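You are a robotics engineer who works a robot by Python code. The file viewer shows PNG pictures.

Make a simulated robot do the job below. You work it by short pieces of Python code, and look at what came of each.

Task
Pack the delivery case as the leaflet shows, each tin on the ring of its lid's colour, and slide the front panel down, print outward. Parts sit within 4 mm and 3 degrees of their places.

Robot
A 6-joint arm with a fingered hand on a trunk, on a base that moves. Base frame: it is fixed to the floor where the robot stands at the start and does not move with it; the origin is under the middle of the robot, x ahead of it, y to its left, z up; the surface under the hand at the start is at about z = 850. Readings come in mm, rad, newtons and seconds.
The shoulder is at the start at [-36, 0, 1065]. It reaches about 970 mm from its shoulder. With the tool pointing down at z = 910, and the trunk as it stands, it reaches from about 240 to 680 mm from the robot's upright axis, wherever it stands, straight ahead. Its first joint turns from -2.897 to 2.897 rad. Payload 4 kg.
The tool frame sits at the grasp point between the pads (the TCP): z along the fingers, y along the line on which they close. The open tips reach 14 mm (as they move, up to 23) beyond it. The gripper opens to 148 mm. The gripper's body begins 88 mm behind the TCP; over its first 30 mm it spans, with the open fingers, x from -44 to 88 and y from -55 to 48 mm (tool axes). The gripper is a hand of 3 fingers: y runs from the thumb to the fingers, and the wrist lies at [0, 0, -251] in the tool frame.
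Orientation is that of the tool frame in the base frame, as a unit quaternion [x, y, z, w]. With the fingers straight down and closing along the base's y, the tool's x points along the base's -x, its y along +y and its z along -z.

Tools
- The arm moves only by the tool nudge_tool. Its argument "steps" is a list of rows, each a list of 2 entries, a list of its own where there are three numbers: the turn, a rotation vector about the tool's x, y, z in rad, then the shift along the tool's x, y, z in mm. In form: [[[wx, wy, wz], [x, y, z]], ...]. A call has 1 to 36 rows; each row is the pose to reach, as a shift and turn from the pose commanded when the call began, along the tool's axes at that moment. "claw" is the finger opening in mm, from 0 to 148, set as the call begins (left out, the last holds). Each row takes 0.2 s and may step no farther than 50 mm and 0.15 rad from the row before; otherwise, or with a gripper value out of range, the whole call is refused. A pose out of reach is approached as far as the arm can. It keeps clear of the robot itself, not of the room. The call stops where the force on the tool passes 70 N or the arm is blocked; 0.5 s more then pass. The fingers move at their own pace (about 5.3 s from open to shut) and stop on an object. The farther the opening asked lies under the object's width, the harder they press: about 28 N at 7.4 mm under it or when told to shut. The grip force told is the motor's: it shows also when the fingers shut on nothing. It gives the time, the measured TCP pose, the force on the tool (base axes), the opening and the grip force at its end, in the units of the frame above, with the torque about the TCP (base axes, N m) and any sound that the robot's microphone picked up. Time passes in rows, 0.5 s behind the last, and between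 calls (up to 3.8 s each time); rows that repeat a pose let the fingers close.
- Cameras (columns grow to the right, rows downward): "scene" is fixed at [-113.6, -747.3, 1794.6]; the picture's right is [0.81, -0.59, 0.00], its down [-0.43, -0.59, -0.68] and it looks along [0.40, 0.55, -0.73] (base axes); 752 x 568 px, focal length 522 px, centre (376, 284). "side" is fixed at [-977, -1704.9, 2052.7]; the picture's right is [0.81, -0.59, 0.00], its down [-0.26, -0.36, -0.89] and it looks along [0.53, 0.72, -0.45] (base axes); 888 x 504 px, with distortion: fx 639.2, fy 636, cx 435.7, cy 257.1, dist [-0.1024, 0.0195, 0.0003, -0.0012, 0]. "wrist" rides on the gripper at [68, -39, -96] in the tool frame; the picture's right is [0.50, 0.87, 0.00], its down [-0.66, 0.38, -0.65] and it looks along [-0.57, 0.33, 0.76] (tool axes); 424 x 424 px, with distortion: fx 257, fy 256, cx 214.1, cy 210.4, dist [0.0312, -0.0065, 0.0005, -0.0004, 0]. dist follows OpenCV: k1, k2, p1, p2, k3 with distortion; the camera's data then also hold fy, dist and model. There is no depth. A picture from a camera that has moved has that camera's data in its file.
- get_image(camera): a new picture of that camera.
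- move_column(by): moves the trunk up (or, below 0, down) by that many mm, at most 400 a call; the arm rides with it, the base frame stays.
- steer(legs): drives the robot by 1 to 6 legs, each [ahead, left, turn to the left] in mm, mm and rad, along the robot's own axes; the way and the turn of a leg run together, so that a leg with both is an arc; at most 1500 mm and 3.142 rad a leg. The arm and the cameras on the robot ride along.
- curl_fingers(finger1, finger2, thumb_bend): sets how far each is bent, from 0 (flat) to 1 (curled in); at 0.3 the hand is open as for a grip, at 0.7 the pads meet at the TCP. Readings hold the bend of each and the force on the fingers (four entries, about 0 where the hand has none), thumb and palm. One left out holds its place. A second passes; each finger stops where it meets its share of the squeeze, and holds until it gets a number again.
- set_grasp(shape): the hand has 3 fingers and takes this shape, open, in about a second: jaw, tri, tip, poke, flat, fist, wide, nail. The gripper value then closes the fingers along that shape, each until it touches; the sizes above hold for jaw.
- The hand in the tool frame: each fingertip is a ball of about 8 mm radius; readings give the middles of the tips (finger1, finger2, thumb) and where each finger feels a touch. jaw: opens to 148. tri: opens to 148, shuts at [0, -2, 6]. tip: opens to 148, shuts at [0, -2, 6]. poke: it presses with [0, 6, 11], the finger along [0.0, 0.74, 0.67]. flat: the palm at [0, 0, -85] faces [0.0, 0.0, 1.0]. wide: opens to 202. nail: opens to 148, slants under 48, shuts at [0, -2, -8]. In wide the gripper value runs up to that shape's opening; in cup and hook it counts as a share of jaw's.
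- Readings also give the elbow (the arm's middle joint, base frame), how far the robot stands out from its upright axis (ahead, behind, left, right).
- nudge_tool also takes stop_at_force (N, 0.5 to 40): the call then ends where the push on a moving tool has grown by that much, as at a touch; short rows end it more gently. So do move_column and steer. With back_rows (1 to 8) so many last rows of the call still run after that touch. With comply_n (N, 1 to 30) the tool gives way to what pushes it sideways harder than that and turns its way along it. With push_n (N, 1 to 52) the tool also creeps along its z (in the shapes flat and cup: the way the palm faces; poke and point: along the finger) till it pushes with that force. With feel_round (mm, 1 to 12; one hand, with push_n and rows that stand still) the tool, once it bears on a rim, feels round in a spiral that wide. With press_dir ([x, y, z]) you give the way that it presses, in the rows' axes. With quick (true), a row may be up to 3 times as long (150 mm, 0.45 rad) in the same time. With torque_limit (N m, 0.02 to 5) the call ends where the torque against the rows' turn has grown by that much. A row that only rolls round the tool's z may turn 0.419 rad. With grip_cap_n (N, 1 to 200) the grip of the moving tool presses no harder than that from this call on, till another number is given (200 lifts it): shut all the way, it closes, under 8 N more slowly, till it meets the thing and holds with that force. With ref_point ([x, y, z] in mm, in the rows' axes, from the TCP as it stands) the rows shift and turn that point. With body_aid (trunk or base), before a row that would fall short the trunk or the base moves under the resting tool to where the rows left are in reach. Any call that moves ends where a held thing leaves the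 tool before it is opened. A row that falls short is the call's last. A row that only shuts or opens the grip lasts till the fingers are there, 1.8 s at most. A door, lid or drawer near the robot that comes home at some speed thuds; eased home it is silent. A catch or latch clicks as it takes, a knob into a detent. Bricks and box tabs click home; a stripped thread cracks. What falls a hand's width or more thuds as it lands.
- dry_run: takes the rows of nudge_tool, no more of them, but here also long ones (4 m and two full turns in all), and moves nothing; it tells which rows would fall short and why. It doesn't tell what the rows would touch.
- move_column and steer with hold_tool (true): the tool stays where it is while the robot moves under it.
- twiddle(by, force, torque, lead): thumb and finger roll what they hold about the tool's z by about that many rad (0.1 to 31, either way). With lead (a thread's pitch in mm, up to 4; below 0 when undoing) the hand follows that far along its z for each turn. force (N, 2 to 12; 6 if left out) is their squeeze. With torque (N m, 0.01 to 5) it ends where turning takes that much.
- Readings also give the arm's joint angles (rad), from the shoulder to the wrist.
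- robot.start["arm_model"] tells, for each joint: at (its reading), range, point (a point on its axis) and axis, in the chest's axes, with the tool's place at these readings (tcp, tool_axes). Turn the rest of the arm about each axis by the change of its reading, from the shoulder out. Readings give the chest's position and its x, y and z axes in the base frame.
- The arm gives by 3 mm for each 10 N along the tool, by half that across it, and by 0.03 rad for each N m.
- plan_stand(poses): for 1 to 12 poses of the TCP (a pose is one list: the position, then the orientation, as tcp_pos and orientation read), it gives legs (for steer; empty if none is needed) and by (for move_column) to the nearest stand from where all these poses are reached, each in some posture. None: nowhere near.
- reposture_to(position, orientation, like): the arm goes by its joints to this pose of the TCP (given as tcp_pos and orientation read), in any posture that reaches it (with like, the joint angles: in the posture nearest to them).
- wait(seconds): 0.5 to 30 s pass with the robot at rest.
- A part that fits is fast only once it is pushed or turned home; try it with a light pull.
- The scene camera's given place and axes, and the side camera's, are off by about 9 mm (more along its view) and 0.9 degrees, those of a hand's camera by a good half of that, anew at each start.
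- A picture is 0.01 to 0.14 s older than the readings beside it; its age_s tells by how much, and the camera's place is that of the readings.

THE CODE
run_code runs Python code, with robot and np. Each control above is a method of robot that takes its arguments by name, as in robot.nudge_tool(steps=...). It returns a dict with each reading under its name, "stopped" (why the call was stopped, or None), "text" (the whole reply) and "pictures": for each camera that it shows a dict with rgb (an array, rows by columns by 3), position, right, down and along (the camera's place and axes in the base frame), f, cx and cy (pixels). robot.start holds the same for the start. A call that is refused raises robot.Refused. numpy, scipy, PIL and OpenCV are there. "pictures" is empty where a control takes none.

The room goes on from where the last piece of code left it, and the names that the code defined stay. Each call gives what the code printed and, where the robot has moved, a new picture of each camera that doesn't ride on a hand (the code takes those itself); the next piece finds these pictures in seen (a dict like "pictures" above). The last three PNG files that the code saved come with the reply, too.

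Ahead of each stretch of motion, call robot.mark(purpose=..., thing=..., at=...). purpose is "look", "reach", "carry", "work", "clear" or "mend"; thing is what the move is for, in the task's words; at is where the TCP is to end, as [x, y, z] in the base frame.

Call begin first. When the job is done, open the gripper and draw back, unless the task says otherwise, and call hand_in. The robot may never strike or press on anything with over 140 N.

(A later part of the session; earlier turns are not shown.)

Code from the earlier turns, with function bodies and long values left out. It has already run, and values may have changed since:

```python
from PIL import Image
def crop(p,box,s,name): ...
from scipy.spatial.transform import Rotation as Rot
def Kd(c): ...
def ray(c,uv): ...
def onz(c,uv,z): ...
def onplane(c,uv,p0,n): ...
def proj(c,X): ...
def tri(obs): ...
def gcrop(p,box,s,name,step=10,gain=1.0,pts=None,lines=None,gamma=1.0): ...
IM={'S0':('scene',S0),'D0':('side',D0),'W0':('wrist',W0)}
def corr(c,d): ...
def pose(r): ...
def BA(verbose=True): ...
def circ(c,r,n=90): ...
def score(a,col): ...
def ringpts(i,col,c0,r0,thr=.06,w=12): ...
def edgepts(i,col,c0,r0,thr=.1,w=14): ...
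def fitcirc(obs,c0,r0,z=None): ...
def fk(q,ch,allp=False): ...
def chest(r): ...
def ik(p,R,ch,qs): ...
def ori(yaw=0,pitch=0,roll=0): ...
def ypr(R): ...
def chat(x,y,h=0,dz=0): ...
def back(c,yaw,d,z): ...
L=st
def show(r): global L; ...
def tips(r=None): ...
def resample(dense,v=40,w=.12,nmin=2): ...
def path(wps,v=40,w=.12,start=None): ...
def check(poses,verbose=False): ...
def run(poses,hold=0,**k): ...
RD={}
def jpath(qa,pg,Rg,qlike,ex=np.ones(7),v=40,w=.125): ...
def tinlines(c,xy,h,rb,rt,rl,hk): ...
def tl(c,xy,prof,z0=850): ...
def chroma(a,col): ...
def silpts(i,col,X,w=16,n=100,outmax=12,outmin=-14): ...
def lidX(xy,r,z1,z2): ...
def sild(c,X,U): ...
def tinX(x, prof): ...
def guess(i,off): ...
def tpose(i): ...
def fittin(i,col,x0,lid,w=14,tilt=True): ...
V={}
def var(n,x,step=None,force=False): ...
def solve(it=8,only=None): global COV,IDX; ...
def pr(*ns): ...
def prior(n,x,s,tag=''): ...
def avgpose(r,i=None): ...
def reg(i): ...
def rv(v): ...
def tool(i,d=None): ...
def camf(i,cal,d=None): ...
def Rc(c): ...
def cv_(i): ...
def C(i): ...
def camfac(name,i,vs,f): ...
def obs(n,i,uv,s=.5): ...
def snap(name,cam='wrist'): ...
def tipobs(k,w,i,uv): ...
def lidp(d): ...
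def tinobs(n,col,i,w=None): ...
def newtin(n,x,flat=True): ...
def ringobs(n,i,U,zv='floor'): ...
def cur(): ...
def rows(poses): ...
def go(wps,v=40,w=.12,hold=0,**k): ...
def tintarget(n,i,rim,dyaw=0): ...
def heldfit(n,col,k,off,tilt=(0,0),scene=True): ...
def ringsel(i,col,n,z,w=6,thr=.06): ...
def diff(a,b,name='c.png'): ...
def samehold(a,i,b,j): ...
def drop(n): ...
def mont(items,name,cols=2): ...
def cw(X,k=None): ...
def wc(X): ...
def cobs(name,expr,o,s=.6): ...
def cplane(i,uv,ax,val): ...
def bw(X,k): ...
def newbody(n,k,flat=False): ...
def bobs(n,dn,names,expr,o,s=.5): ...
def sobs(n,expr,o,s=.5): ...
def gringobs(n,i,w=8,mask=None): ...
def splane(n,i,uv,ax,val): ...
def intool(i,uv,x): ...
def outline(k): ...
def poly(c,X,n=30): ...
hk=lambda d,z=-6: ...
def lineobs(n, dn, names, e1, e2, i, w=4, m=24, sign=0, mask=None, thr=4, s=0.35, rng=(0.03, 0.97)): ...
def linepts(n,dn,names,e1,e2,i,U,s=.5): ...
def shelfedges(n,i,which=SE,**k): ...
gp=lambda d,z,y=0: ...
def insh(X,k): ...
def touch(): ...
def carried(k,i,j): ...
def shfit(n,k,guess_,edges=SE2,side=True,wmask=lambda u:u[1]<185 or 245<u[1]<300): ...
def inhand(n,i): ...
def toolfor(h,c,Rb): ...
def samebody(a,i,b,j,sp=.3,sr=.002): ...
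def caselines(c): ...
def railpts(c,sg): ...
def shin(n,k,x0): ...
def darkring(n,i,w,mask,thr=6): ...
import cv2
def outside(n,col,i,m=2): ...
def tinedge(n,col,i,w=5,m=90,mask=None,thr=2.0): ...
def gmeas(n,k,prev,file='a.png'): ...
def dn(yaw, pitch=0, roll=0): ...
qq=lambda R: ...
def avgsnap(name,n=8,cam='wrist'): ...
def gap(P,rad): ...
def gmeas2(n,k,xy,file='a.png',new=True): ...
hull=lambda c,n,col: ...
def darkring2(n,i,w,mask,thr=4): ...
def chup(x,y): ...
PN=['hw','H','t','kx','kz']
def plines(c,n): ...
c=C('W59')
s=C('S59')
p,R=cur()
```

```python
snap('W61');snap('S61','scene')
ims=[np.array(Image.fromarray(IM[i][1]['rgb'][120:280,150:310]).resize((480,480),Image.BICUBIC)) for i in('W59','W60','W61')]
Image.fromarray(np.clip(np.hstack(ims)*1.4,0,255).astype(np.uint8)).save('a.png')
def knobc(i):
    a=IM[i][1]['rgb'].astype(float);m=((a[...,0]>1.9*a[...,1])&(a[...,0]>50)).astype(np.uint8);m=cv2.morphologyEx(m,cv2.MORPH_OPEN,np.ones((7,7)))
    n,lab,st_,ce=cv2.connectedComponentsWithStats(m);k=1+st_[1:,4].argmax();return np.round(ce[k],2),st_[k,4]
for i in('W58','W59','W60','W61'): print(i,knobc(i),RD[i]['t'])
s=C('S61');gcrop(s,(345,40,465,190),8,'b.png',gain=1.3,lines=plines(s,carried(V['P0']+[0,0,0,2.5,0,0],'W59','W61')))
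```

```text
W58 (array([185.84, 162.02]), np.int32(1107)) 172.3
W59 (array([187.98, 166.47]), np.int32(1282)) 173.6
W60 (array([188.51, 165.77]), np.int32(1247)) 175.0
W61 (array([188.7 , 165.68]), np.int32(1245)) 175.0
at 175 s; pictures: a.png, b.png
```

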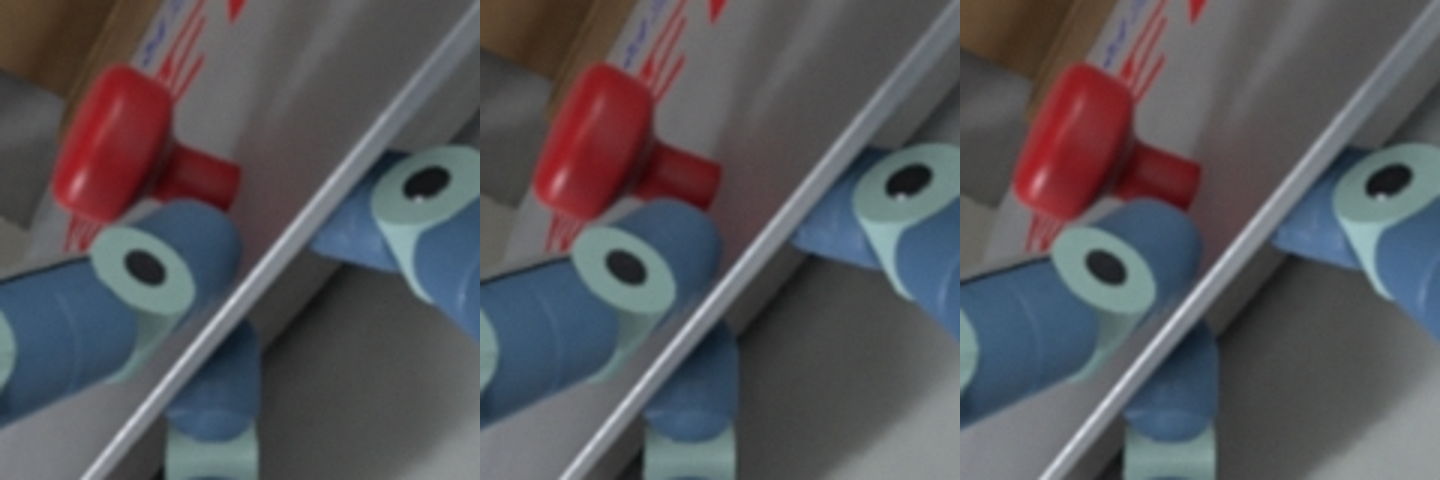

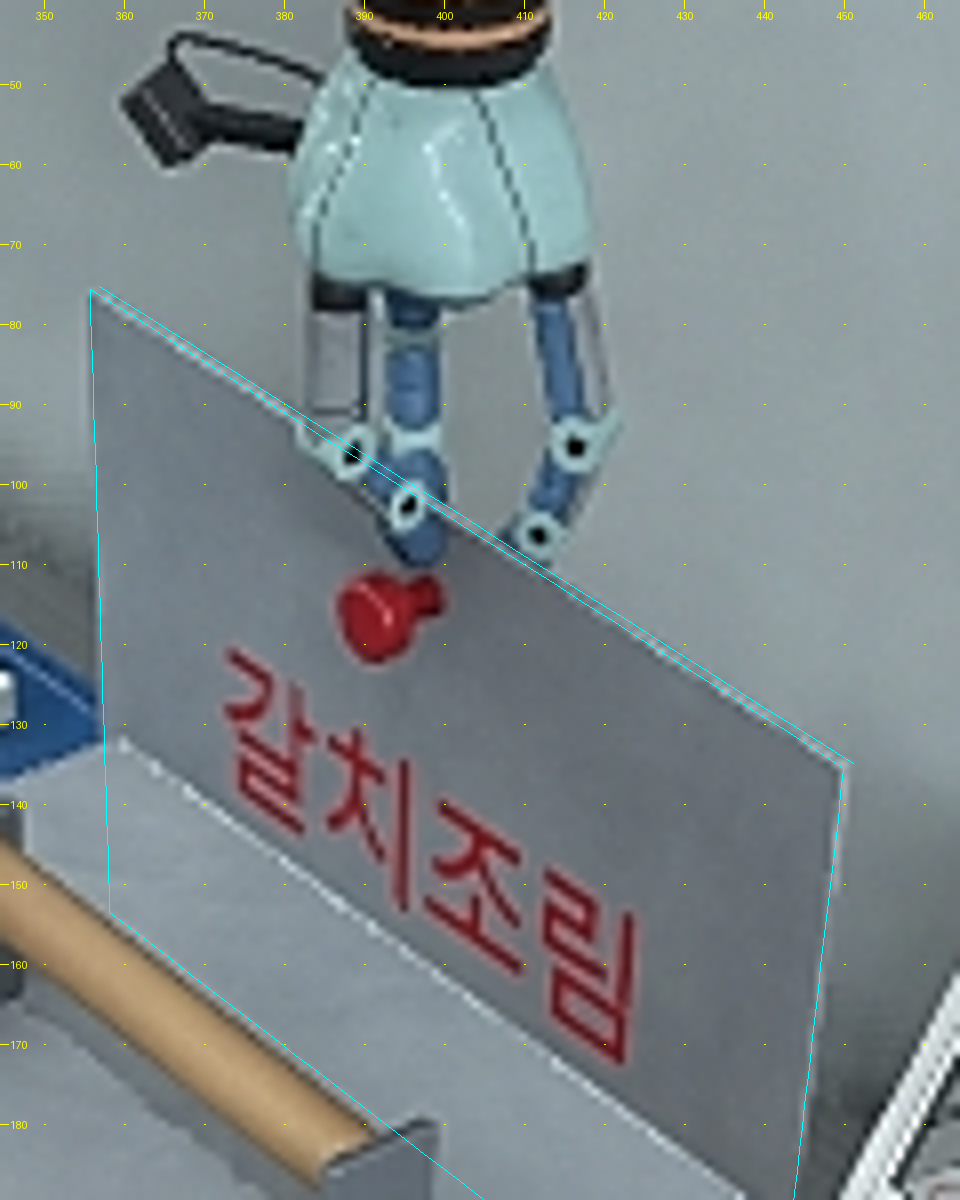

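```python
p,R=cur()
go([(p+[-.5,0,42],R)],v=8)
snap('W62');snap('S62','scene')
```

```text
rows 8 ikerr 0.0 qmin [ 0.285  0.764  0.     0.745  0.023  1.435 -0.299] qmax [ 0.287  0.769  0.     0.867  0.023  1.553 -0.298]
t 177.0 stop None p [ 664.9  219.2 1167.5] ypr [-178.7   90.     0. ] F [-0.9, 0.1, -3.5] T [0.0, -0.02, 0.0]
 gap 9.8 ff 7.8 fingers bend [0.61, 0.59, 0.7] forces [4.0, 3.4, 0.0, 0.0, 7.2, 0.1] tips [[20.1, 13.7, 8.8], [-21.7, 14.2, 9.0], [0.0, -2.5, 4.1]]
 q [0.286, 0.777, 0.0, 0.728, 0.023, 1.562, -0.297] base [40.8, 387.2, 0.01] chest [5.3, 390.5, 1167.1]
  {'touch': [[20.4, 7.2, 8.0], [-22.3, 7.6, 9.4], [0.0, 3.6, 4.9]], "joints allow a turn about the tool's z of": [3.316, -2.618]}
at 177 s; pictures: scene, side
```

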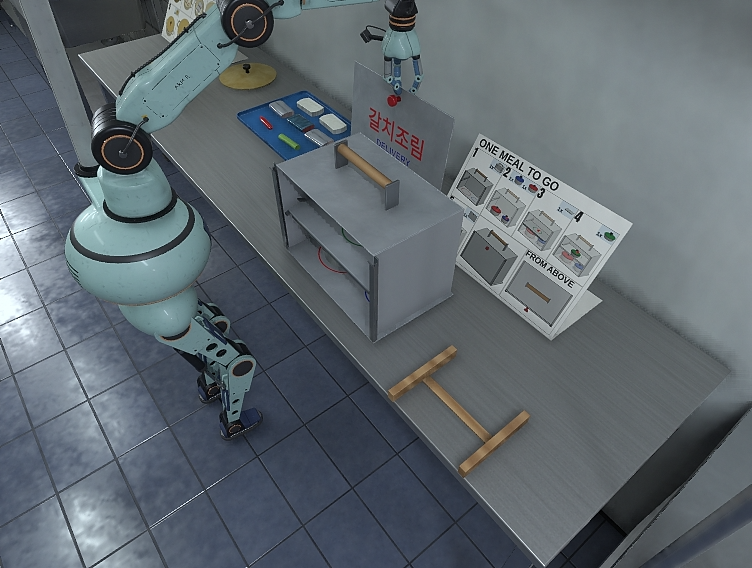

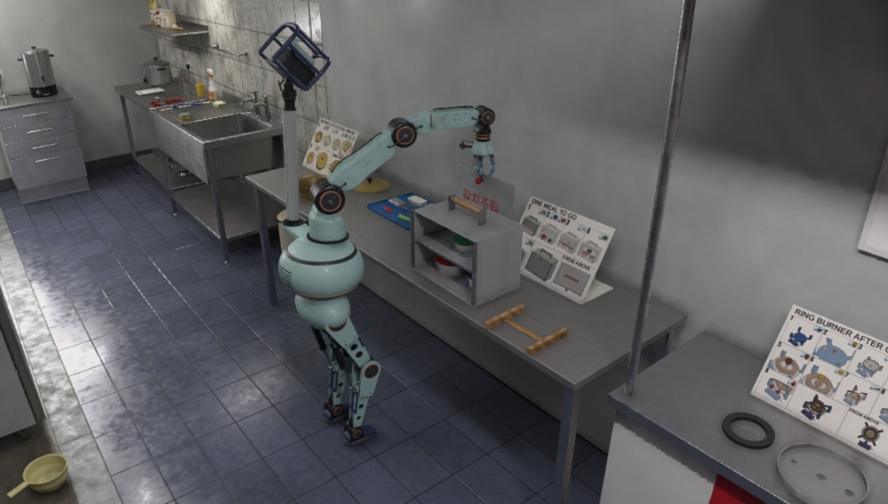

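```python
snap('W63');snap('S63','scene')
for i in('W59','W60','W61','W62','W63'): print(i,knobc(i),RD[i]['t'])
k1=carried(V['P0']+[0,0,0,2.5,0,-1],'W59','W63')
s=C('S63');gcrop(s,(345,30,465,190),7,'b.png',gain=1.3,lines=plines(s,k1))
c=C('W63');gcrop(c,(0,0,424,424),3,'a.png',step=20,gain=1.3,lines=plines(c,k1))
```

```text
W59 (array([187.98, 166.47]), np.int32(1282)) 173.6
W60 (array([188.51, 165.77]), np.int32(1247)) 175.0
W61 (array([188.7 , 165.68]), np.int32(1245)) 175.0
W62 (array([184.09, 167.45]), np.int32(1356)) 177.0
W63 (array([184.46, 167.6 ]), np.int32(1382)) 177.0
at 177 s; pictures: b.png, a.png
```

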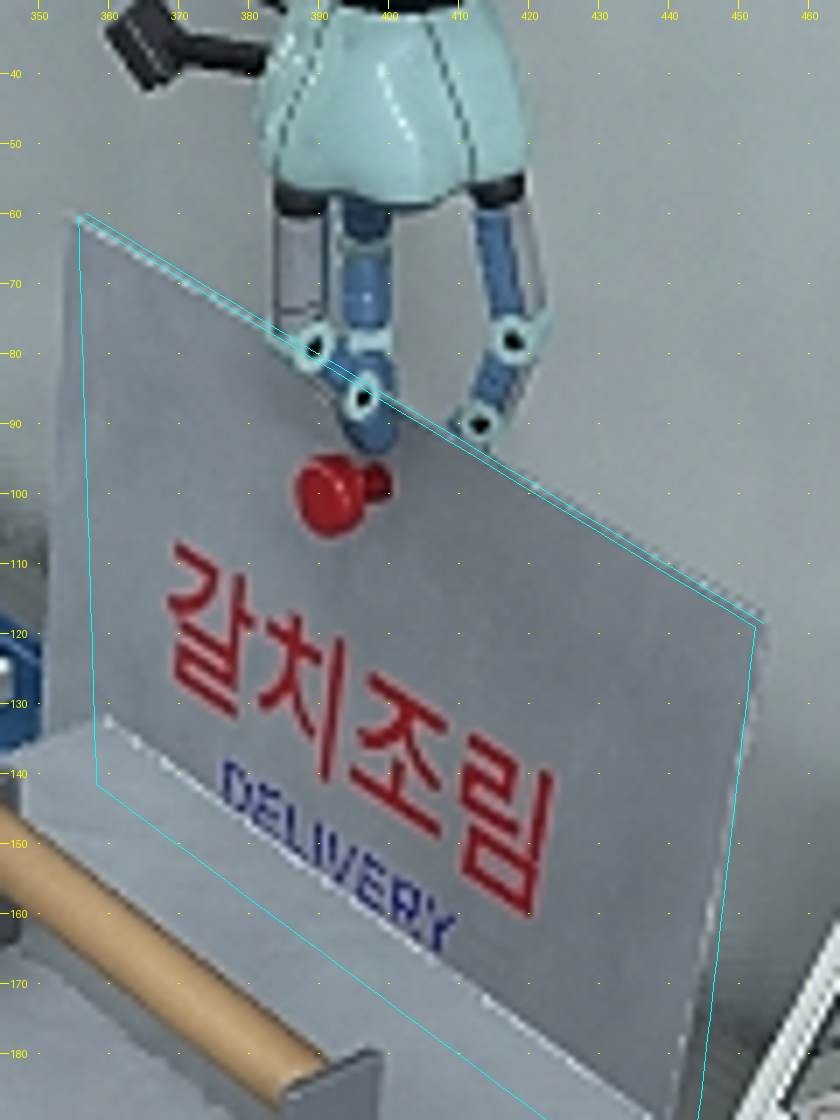

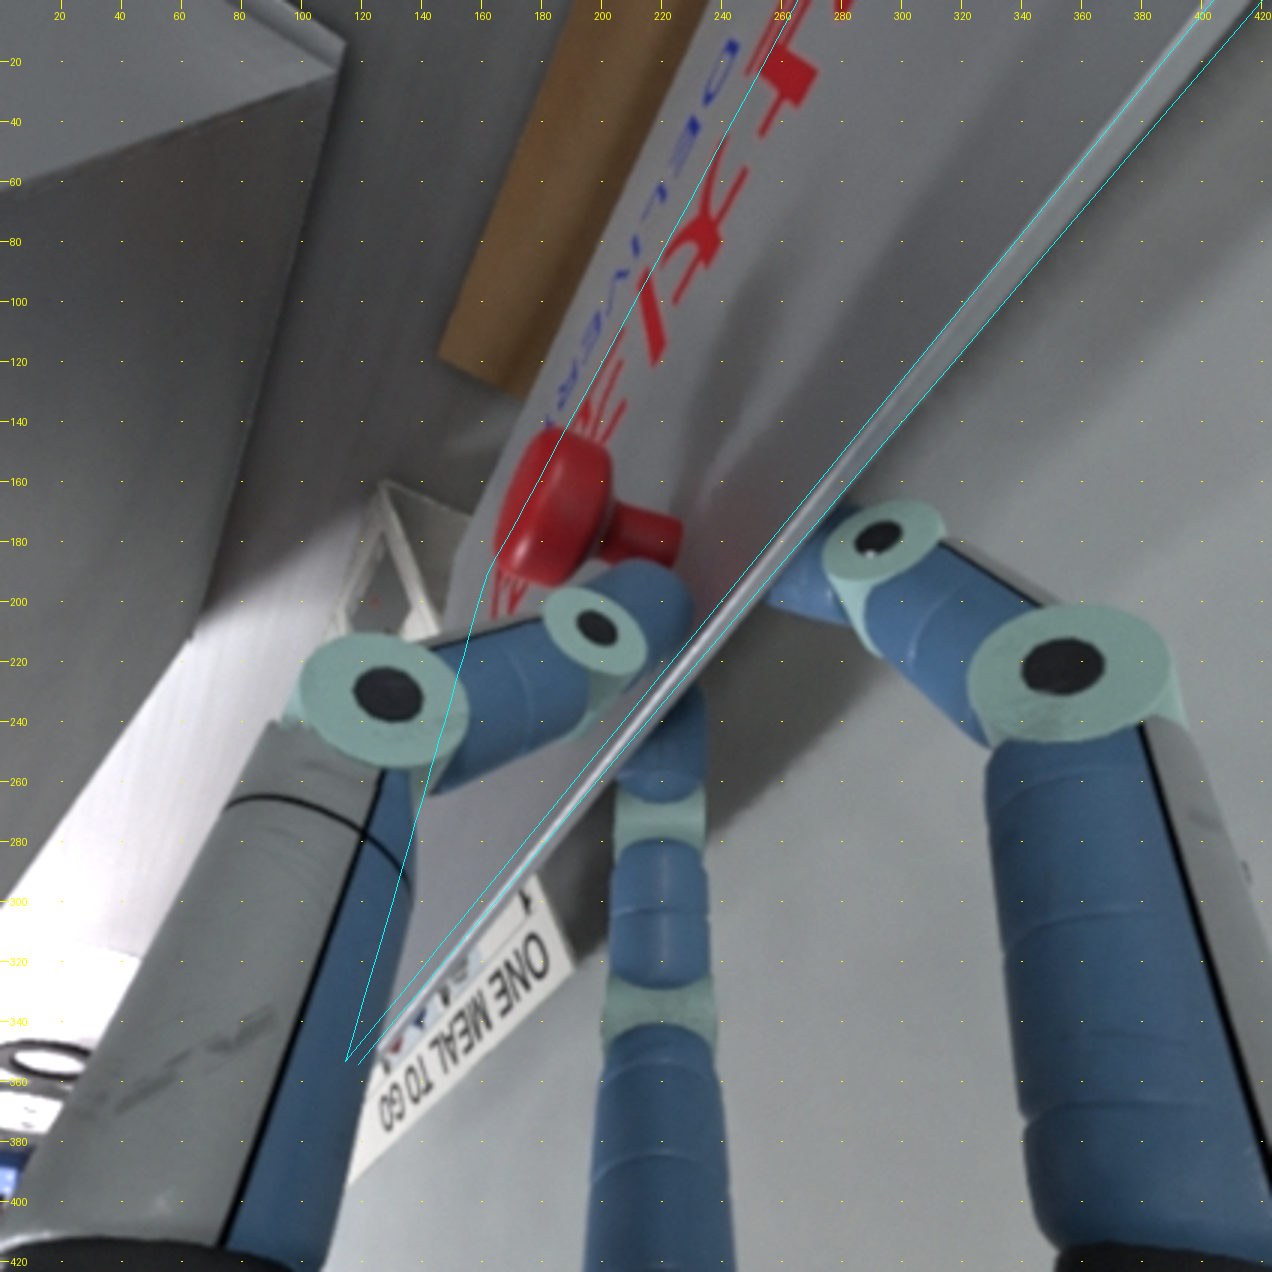

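```python
def tilt(k,dy,piv=(1.5,0,-6)):
    P=bw(piv,k);M=rv(k[:3])@rv([0,np.radians(dy),0]);return np.r_[Rot.from_matrix(M).as_rotvec(),P-M@np.array(piv,float)]
def pfit(n,k,k0,ws=(6,3,2),sedges='TLR',wb=lambda u:u[1]<176,new=True,smask=None):
    i,j='W'+k,'S'+k
    if new: newbody(n,k0)
    for w in ws:
        A=[lineobs(n,'pd',PN,'(0,hw,0)','(0,-hw,0)',i,w=min(w,4),m=50,sign=1,thr=3,mask=lambda u:u[0]>136 and not(195<u[0]<232)),
           lineobs(n,'pd',PN,'(t,hw,0)','(t,-hw,0)',i,w=min(w,3),m=50,sign=-1,thr=3,mask=lambda u:u[1]<285),
           lineobs(n,'pd',PN,'(0,hw,-H)','(0,-hw,-H)',i,w=w,m=40,thr=2,mask=wb),
           lineobs(n,'pd',PN,'(0,-hw,0)','(0,-hw,-H)',i,w=min(w,4),m=12,rng=(.8,.98),mask=lambda u:u[1]<210,thr=3)]
        B=[];w2=max(1.5,w/2)
        if 'T' in sedges: B+=[lineobs(n,'pd',PN,'(0,hw,0)','(0,-hw,0)',j,w=w2,sign=1,s=.6,mask=smask)]
        if 'L' in sedges: B+=[lineobs(n,'pd',PN,'(0,hw,0)','(0,hw,-H)',j,w=w2,rng=(.03,.8),mask=smask)]
        if 'R' in sedges: B+=[lineobs(n,'pd',PN,'(0,-hw,0)','(0,-hw,-H)',j,w=w2,sign=1,rng=(.03,.8),s=.6,mask=smask)]
        if 'B' in sedges: B+=[lineobs(n,'pd',PN,'(0,hw,-H)','(0,-hw,-H)',j,w=w2,mask=smask)]
        solve(only=[n,'T'+i])
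    h=inhand(n,i);print(n,'rot',np.round(np.degrees(V[n][:3]),2),'top',np.round(V[n][3:],1),'in hand',np.round(h[0],1),np.round(Rot.from_matrix(dn(0)@h[1]).as_rotvec(degrees=True),2))
    return np.concatenate(A),np.concatenate(B+[np.zeros((0,2))])
k1t=tilt(k1,7)
newbody('P1',k1t)
bobs('P1','pd',PN,'(-kx,0,-kz)',{'W63':(183.5,168.3),'S63':(391.5,100.3)},.6)
bobs('P1','pd',PN,'(0,hw,0)',{'S63':(354.8,61)},.7);bobs('P1','pd',PN,'(0,-hw,0)',{'S63':(453.5,118.3)},.7);bobs('P1','pd',PN,'(0,-hw,-H)',{'W63':(151.5,184)},1)
solve(only=['P1'])
A,B=pfit('P1','63',None,new=False,ws=(3,2))
solve(only=['P0','P1','pd','TW63','TW55','TW56','TW57']);print(V['pd'],inhand('P1','W63')[0],np.degrees(V['P1'][:3]))
s=C('S63');gcrop(s,(345,30,465,190),7,'b.png',gain=1.3,lines=plines(s,'P1'),pts=B)
c=C('W63');gcrop(c,(100,0,424,370),3,'a.png',step=20,gain=1.3,lines=plines(c,'P1'),pts=A)
p,R=tool('W63');k=V['P1'];print('tips in panel',np.round((p+np.array(L['fingertips'])@R.T-k[3:])@rv(k[:3]),1))
```

```text
cost 3.9
cost 11.6
cost 12.3
P1 rot [0.15 5.17 2.86] top [ 669.3  220.4 1168.9] in hand [ 0.9  5.2 -2.1] [0.19 5.17 1.56]
cost 35.2
[188.967 248.517   3.831  23.528  28.247] [ 0.934  5.22  -2.011] [0.118 5.163 2.852]
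tips in panel [[  9.9  18.9 -10. ]
 [  9.3 -22.9 -10.1]
 [ -7.2  -0.8  -6.8]]
at 177 s; pictures: b.png, a.png
```

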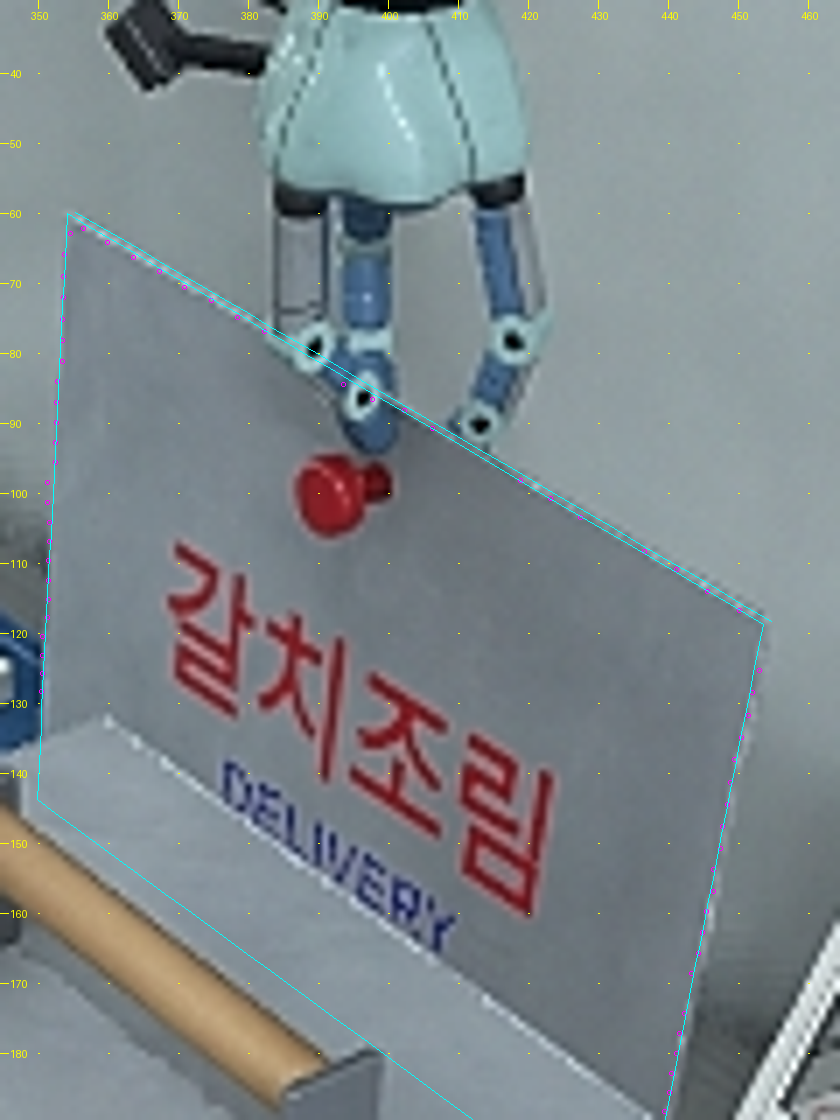

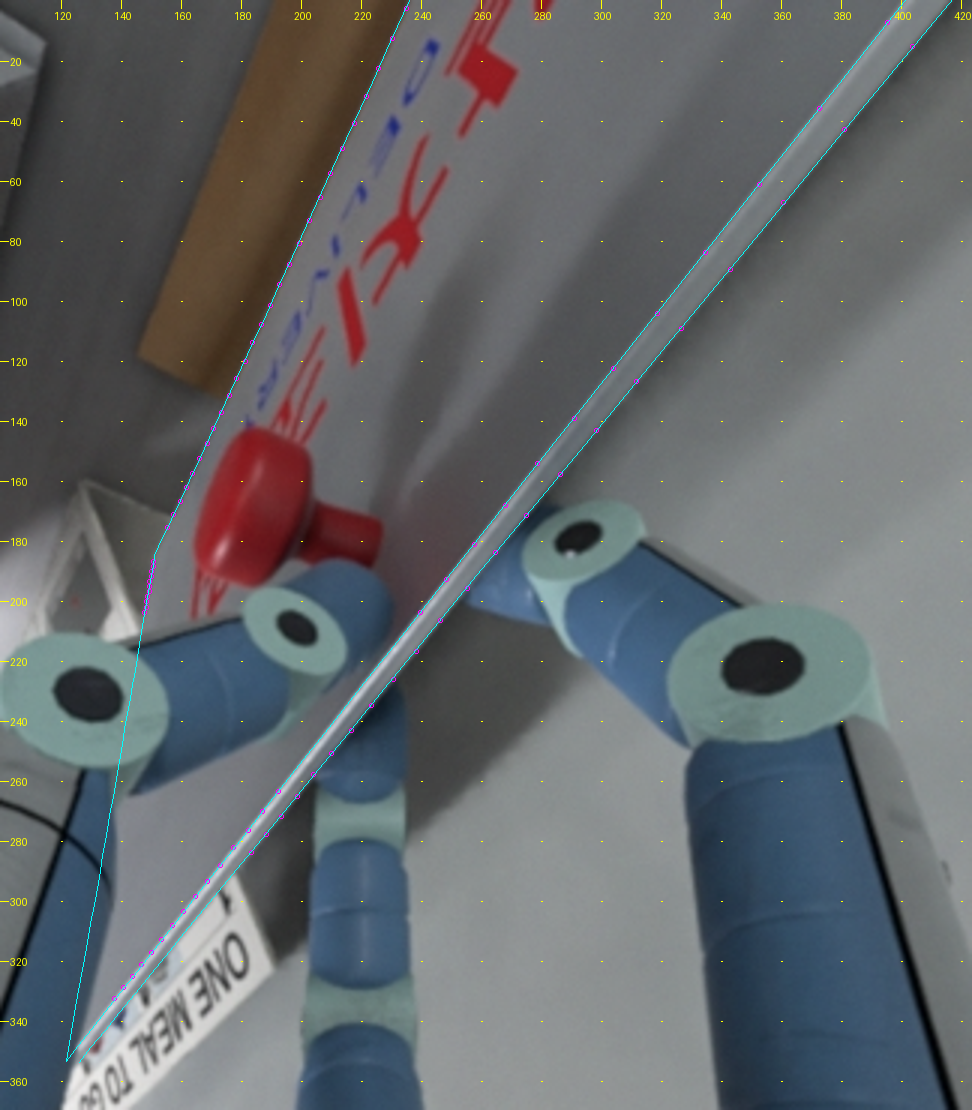

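```python
piv=np.array([0.9,6.0,6.4])
def tcpfor(P,R): return np.array(P,float)-R@piv
Rf=dn(-.3,-14)
Pf=cw([-7.5,0,1108.3+14+248.5-8.4]);pf=tcpfor(Pf,Rf);print(pf)
wps=[((655,320,1182),dn(1,-3)),((600,425,1220),dn(.5,-7)),((480,436,1300),dn(0,-11)),((372,418,1372),dn(-.3,-13.5)),((305,320,1383),Rf),((285,140,1380),Rf),(pf,Rf)]
ps=path(wps,31,.1,cur());check(ps)
def boxd(X,lo,hi): return np.linalg.norm(np.maximum(0,np.maximum(np.array(lo)-X,X-np.array(hi))),axis=1).min()
gy,gz=np.meshgrid(np.linspace(-189,189,64),np.linspace(-242,8,26))
for a,b in ps:
    X=np.concatenate([a+b@piv+np.stack([gz.ravel()*np.sin(t),gy.ravel(),gz.ravel()*np.cos(t)],1) for t in np.radians([-4,0,8])])
    Xc=wc(X);print(np.round(a),round(boxd(Xc,(-17,-199,850),(240,199,1109))),round(boxd(Xc,(95,-120,1100),(140,120,1175))),round(X[:,2].min()))
print(robot.dry_run(steps=rows(ps))['text'])
```

```text
[ 282.885    3.839 1367.158]
rows 33 ikerr 0.0 qmin [-0.121 -0.477  0.     0.773 -0.039  1.258 -1.164] qmax [1.208 0.752 0.    1.786 0.299 1.602 0.138]
[ 664.  230. 1168.] 99 222 919
[ 663.  250. 1170.] 99 221 921
[ 660.  280. 1174.] 97 219 926
[ 657.  310. 1180.] 94 215 932
[ 651.  339. 1186.] 89 210 938
[ 642.  368. 1193.] 80 205 945
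[ 629.  394. 1201.] 68 201 953
[ 612.  417. 1212.] 56 196 964
[ 589.  427. 1228.] 42 180 980
[ 563.  431. 1245.] 34 163 997
[ 538.  434. 1261.] 37 146 1014
[ 513.  435. 1278.] 38 133 1031
[ 487.  436. 1295.] 39 124 1048
[ 462.  435. 1313.] 39 120 1066
[ 438.  433. 1331.] 38 117 1084
[ 414.  429. 1350.] 34 113 1103
[ 388.  423. 1366.] 30 108 1119
[ 361.  412. 1374.] 26 97 1128
[ 340.  391. 1379.] 23 80 1132
[ 323.  366. 1381.] 25 66 1134
[ 310.  338. 1383.] 27 60 1136
[ 302.  308. 1383.] 27 63 1136
[ 297.  278. 1383.] 27 69 1136
[ 293.  248. 1382.] 27 73 1136
[ 290.  217. 1382.] 26 76 1135
[ 287.  187. 1381.] 25 79 1134
[ 286.  156. 1380.] 25 80 1134
[ 285.  126. 1379.] 24 81 1133
[ 284.   95. 1378.] 22 82 1131
[ 283.   65. 1375.] 19 83 1128
[ 283.   34. 1371.] 15 83 1124
[ 283.   14. 1369.] 13 83 1122
[ 283.    4. 1367.] 11 83 1120
would fall short: row 24, 25, 26, 27, 28, 29, 30, 31, 32, 33 (row 24: the arm would meet the robot's body; short by 13.0 mm and 0.0 rad; another posture of the arm reaches the last pose; with body_aid the robot looks for a place from which the rows are in reach)
fingertips at the last pose, as now bent (base frame): [[297.0, 24.0, 1361.0], [298.0, -18.0, 1362.0], [281.0, 4.0, 1363.0]]
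at 177 s; pictures: scene, side
```

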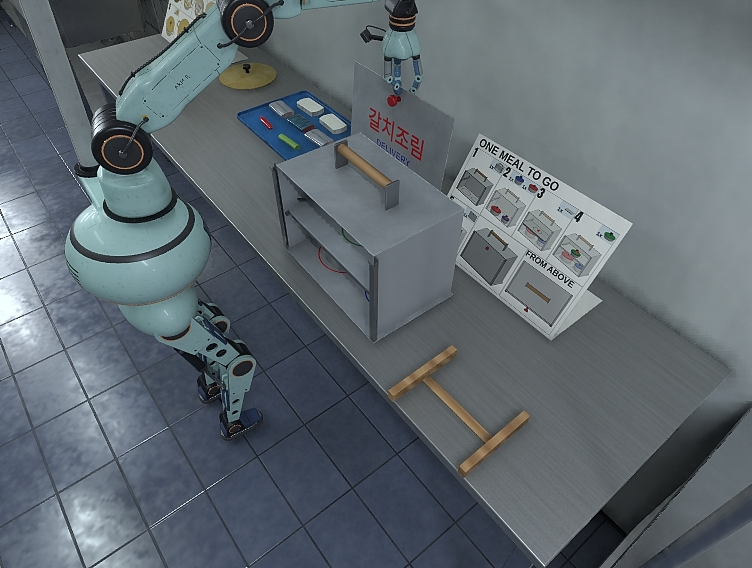

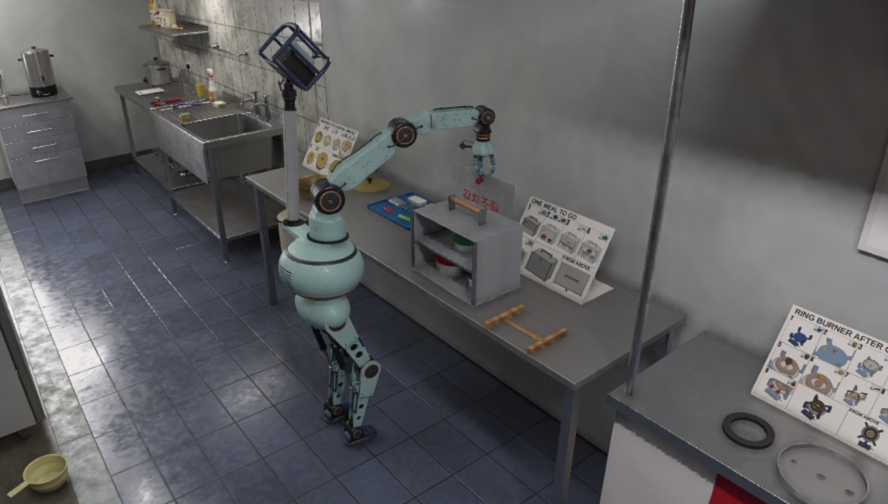

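```python
wps=[((655,320,1182),dn(1,0)),((603,428,1220),dn(.5,-1)),((490,438,1296),dn(0,-2)),((395,422,1368),dn(-.3,-3)),((342,320,1383),dn(-.3,-5)),((308,150,1380),dn(-.3,-10)),(pf+[0,0,3],Rf)]
ps=path(wps,30,.1,cur());check(ps)
for a,b in ps:
    X=np.concatenate([a+b@piv+np.stack([gz.ravel()*np.sin(t),gy.ravel(),gz.ravel()*np.cos(t)],1) for t in np.radians([-2,0,8])])
    Xc=wc(X);print(np.round(a),round(boxd(Xc,(-17,-199,850),(240,199,1109))),round(boxd(Xc,(95,-120,1100),(140,120,1175))),round(X[:,2].min()),end=' | ')
print(robot.dry_run(steps=rows(ps+[(pf-[0,0,245],Rf)]))['text'])
```

```text
rows 34 ikerr 0.0 qmin [-0.107 -0.289  0.     0.761 -0.013  1.435 -1.161] qmax [1.208 0.759 0.    1.625 0.299 1.654 0.12 ]
[ 664.  229. 1167.] 99 222 919 | [ 663.  248. 1169.] 99 221 921 | [ 661.  277. 1174.] 97 219 925 | [ 657.  305. 1179.] 94 215 931 | [ 652.  333. 1185.] 90 211 936 | [ 645.  361. 1191.] 83 207 943 | [ 635.  387. 1198.] 74 204 950 | [ 622.  412. 1207.] 62 201 959 | [ 603.  428. 1220.] 52 192 972 | [ 579.  432. 1236.] 40 175 988 | [ 555.  435. 1252.] 38 158 1004 | [ 530.  437. 1268.] 40 144 1020 | [ 506.  438. 1285.] 41 132 1036 | [ 483.  438. 1301.] 42 125 1053 | [ 460.  436. 1320.] 41 120 1072 | [ 438.  433. 1338.] 38 118 1090 | [ 415.  429. 1356.] 34 113 1108 | [ 391.  420. 1369.] 29 105 1121 | [ 373.  399. 1376.] 19 84 1128 | [ 361.  373. 1380.] 23 60 1132 | [ 350.  346. 1382.] 25 39 1134 | [ 341.  318. 1383.] 26 34 1135 | [ 334.  290. 1383.] 26 41 1135 | [ 328.  261. 1382.] 26 47 1135 | [ 322.  233. 1382.] 25 53 1134 | [ 317.  204. 1381.] 25 58 1134 | [ 312.  175. 1381.] 24 62 1133 | [ 307.  147. 1380.] 24 67 1133 | [ 302.  118. 1379.] 23 72 1132 | [ 297.   90. 1377.] 21 77 1130 | [ 292.   61. 1375.] 19 82 1128 | [ 287.   32. 1373.] 17 87 1126 | [ 284.   13.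 1371.] 15 90 1124 | [ 283.    4. 1370.] 14 91 1123 | every row is in reach
fingertips at the last pose, as now bent (base frame): [[297.0, 24.0, 1116.0], [298.0, -18.0, 1117.0], [281.0, 4.0, 1118.0]]
at 177 s; pictures: scene, side
```

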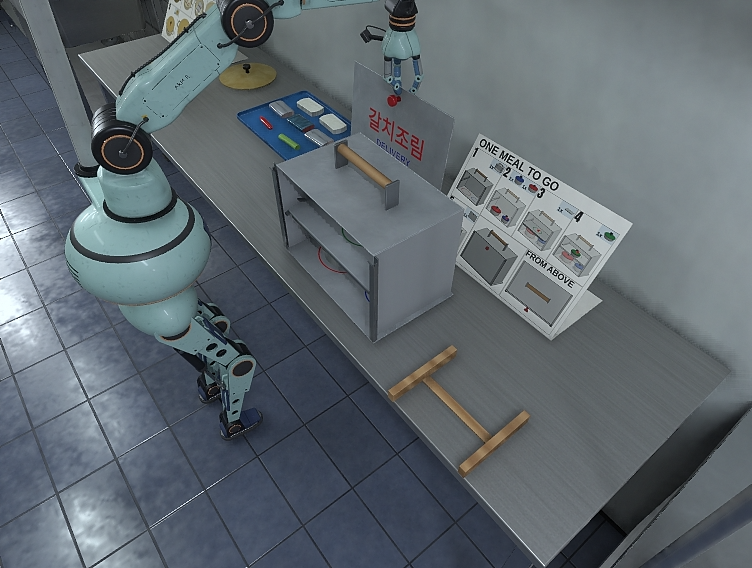

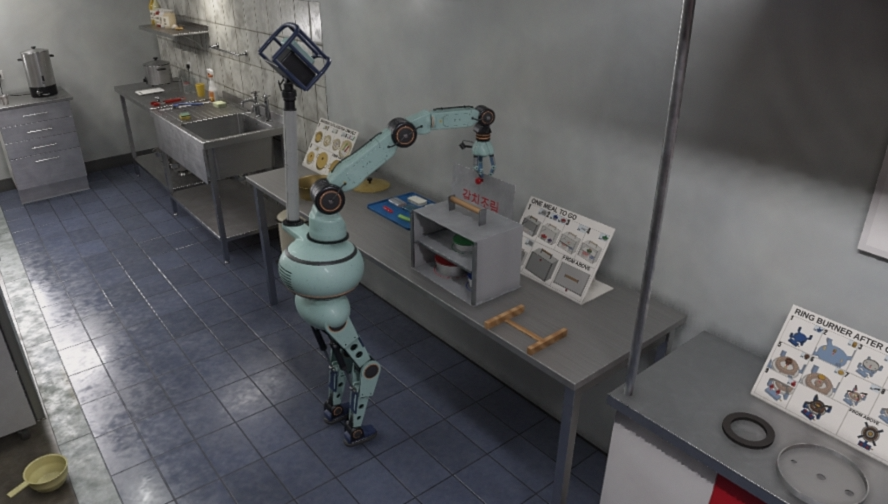

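```python
wps=[((655,320,1182),dn(1,0)),((603,428,1220),dn(.5,-1)),((490,438,1299),dn(0,-2)),((393,422,1376),dn(-.3,-3)),((340,320,1391),dn(-.3,-5)),((306,150,1385),dn(-.3,-10)),(pf+[0,0,5],Rf)]
ps=path(wps,29,.1,cur());assert check(ps)<1 and len(ps)<=36
t_=robot.dry_run(steps=rows(ps))['text'];print(t_);assert t_.startswith('every row')
run(ps)
snap('W64');snap('S64','scene')
```

```text
rows 35 ikerr 0.0 qmin [-0.108 -0.287  0.     0.76  -0.014  1.436 -1.16 ] qmax [1.209 0.759 0.    1.601 0.299 1.678 0.121]
every row is in reach
fingertips at the last pose, as now bent (base frame): [[297.0, 24.0, 1366.0], [298.0, -18.0, 1367.0], [281.0, 4.0, 1368.0]]
t 184.4 stop None p [ 282.6    3.4 1373.2] ypr [ -1.18  76.27 179.15] F [-0.3, -0.2, -3.4] T [0.02, 0.05, -0.01]
 gap 10.3 ff 7.4 fingers bend [0.6, 0.59, 0.7] forces [3.9, 3.4, 0.1, 0.0, 7.2, 0.1] tips [[20.1, 13.7, 8.8], [-21.7, 14.2, 9.0], [0.0, -2.5, 4.1]]
 q [1.204, 0.115, 0.0, 1.281, 0.295, 1.621, -1.157] base [40.8, 387.2, 0.01] chest [5.2, 390.3, 1167.1]
  {'touch': [[19.2, 6.5, 6.6], [-23.1, 7.9, 6.9], [-0.1, 4.4, 5.0]], "joints allow a turn about the tool's z of": [4.014, -1.745]}
at 184 s; pictures: scene, side
```

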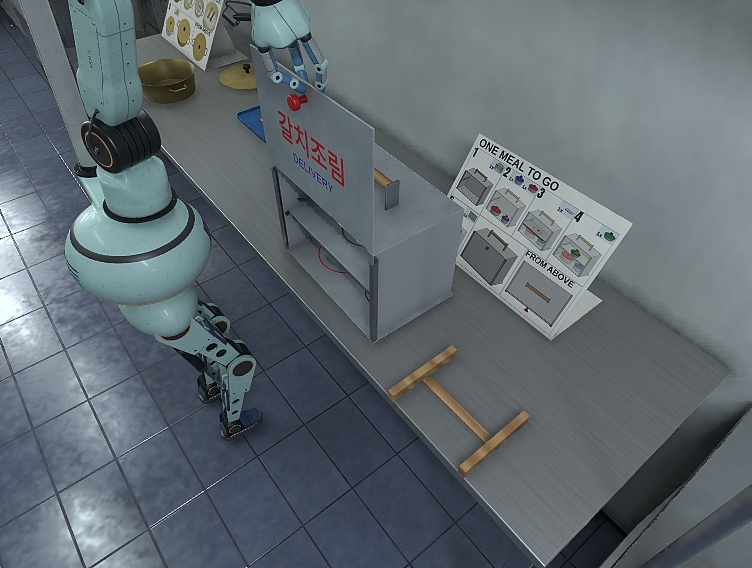

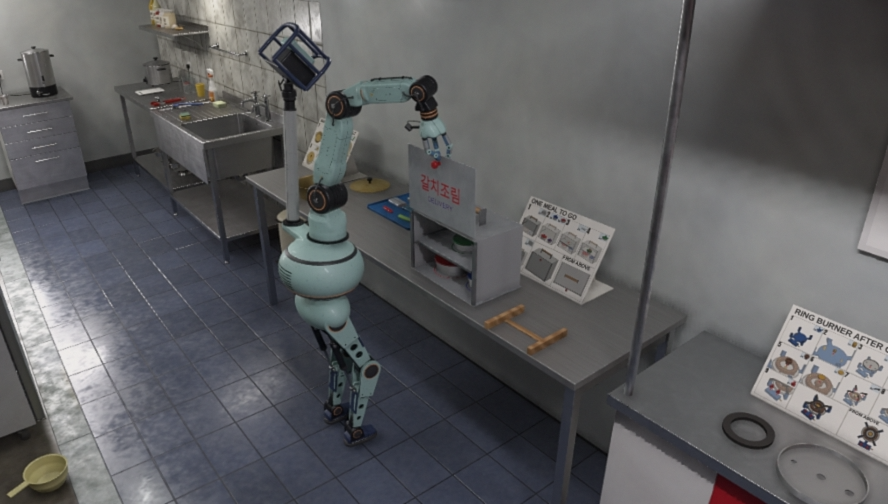

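```python
snap('W65');snap('S65','scene');snap('D65','side')
for i in('W63','W64','W65'): print(i,knobc(i))
k2=tilt(carried(V['P1'],'W63','W65'),9.5,(1.5,0,-8.4));print(np.degrees(k2[:3]),k2[3:])
c=C('W65');gcrop(c,(0,0,424,424),3,'a.png',step=20,gain=1.1,lines=plines(c,k2))
s=C('S65');gcrop(s,(240,30,400,290),4,'b.png',gain=1.2,lines=plines(s,k2),step=20)
```

```text
W63 (array([184.46, 167.6 ]), np.int32(1382))
W64 (array([178.56, 170.15]), np.int32(1690))
W65 (array([178.61, 170.16]), np.int32(1687))
[-0.281  0.905  1.287] [ 288.586    4.896 1377.101]
at 184 s; pictures: a.png, b.png
```

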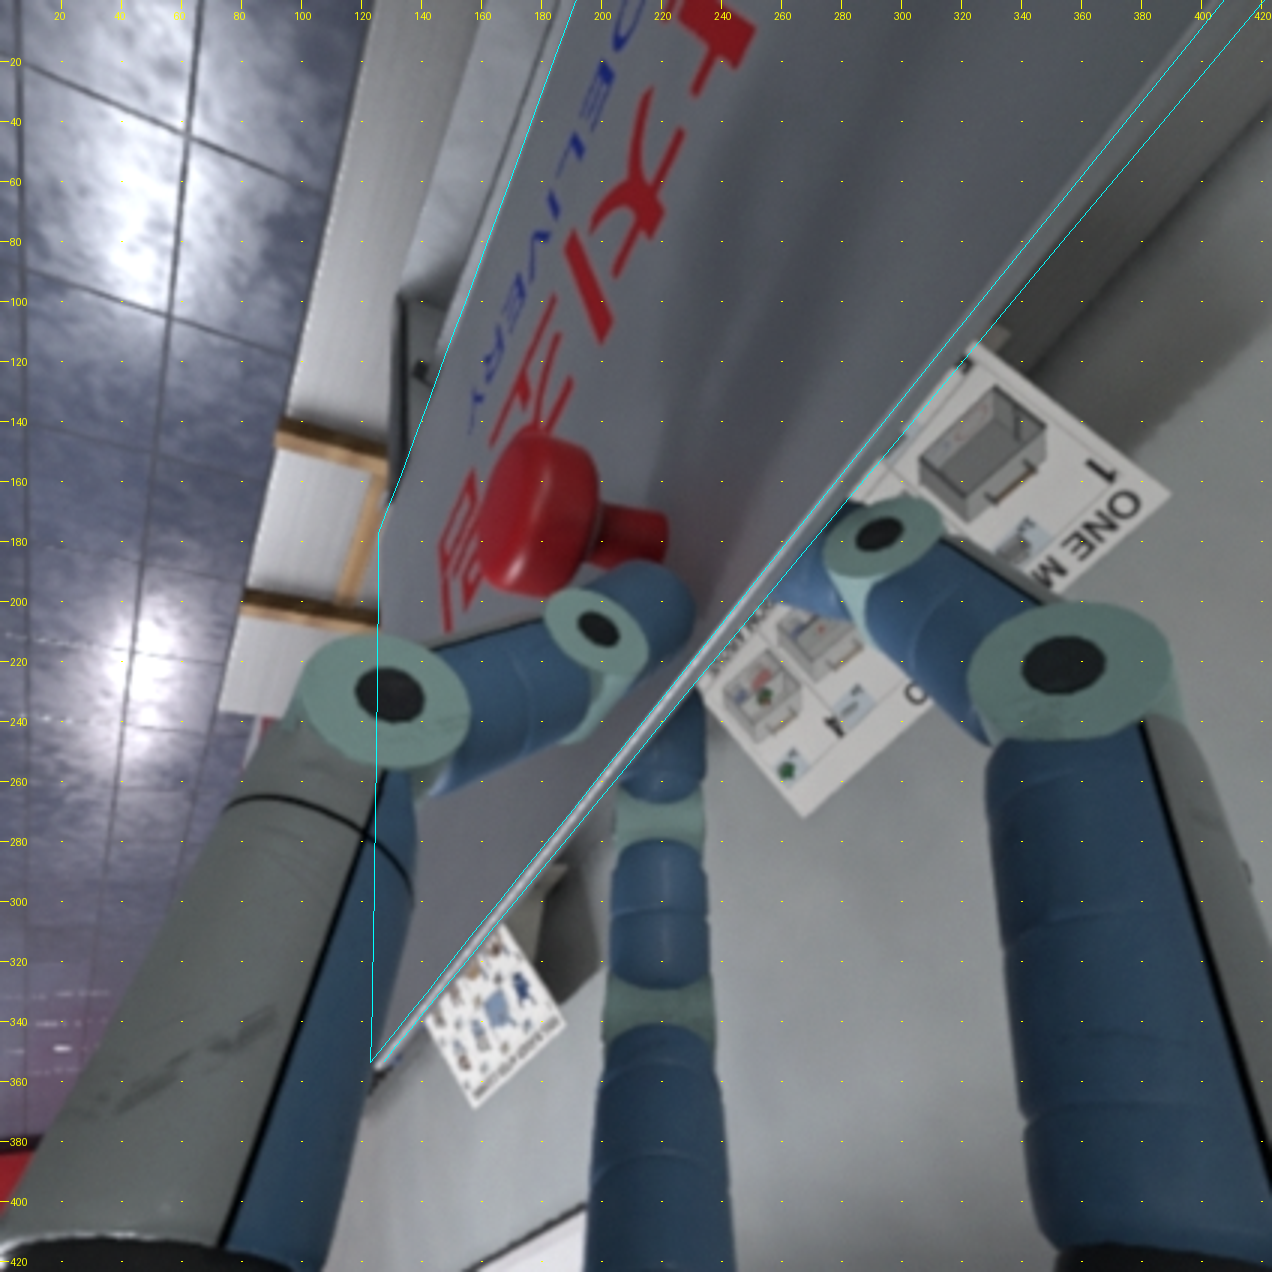

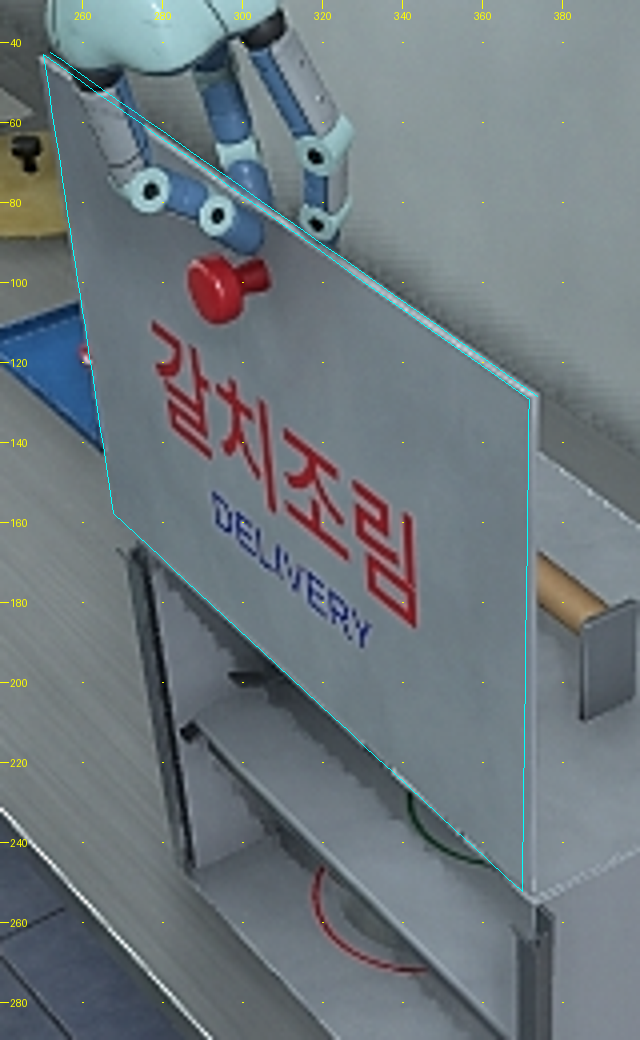

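```python
avgsnap('W65',4);avgsnap('S65',6,'scene')
newbody('P2',tilt(k2,-.5))
bobs('P2','pd',PN,'(-kx,0,-kz)',{'W65':(178.5,170.5),'S65':(293.3,101.7)},.7)
sm=lambda u:not(258<u[0]<328 and u[1]<95) 
A,B=pfit('P2','65',None,new=False,ws=(5,3,2),sedges='TLRB',smask=sm,wb=lambda u:u[1]<160)
solve(only=['P0','P1','P2','pd','TW65','TW63','TW55','TW56','TW57']);print(V['pd'],np.degrees(V['P2'][:3]),V['TW65'])
hw,H,t=V['pd'][:3];print('bottom corners (case frame), front face',np.round(wc(bw([(0,hw,-H),(0,-hw,-H)],V['P2'])),1))
s=C('S65')
gcrop(s,(350,235,390,285),14,'t1.png',gain=1.4,lines=plines(s,'P2'),pts=B,step=5)
gcrop(s,(255,140,295,190),14,'t2.png',gain=1.4,lines=plines(s,'P2'),pts=B,step=5)
Image.fromarray(np.hstack([np.array(Image.open(f)) for f in('t2.png','t1.png')])).save('b.png')
c=C('W65');gcrop(c,(110,0,210,210),5,'a.png',gain=1.3,lines=plines(c,'P2')+caselines(c),pts=A)
gcrop(s,(350,235,390,285),14,'t1.png',gain=1.4,step=5)
gcrop(s,(255,140,295,190),14,'t2.png',gain=1.4,step=5)
Image.fromarray(np.hstack([np.array(Image.open(f)) for f in('t2.png','t1.png')])).save('c.png')
for f in 'abc': Image.open(f+'.png').save(f+'.png')
```

```text
frame diff 4.948202207191171
frame diff 0.7992036884427131
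cost 34.3
cost 31.8
cost 15.0
P2 rot [-0.6   0.9   1.67] top [ 288.4    4.6 1376. ] in hand [ 1.1  6.9 -1.5] [-0.24 14.66  1.97]
cost 47.8
[189.447 250.225   3.852  23.584  28.312] [-0.639  0.751  1.623] [ 0.    -0.     0.    -0.438 -0.278 -0.551]
bottom corners (case frame), front face [[ -14.1  186.9 1124.1]
 [ -11.4 -191.9 1128.2]]
at 184 s; pictures: a.png, b.png, c.png
```

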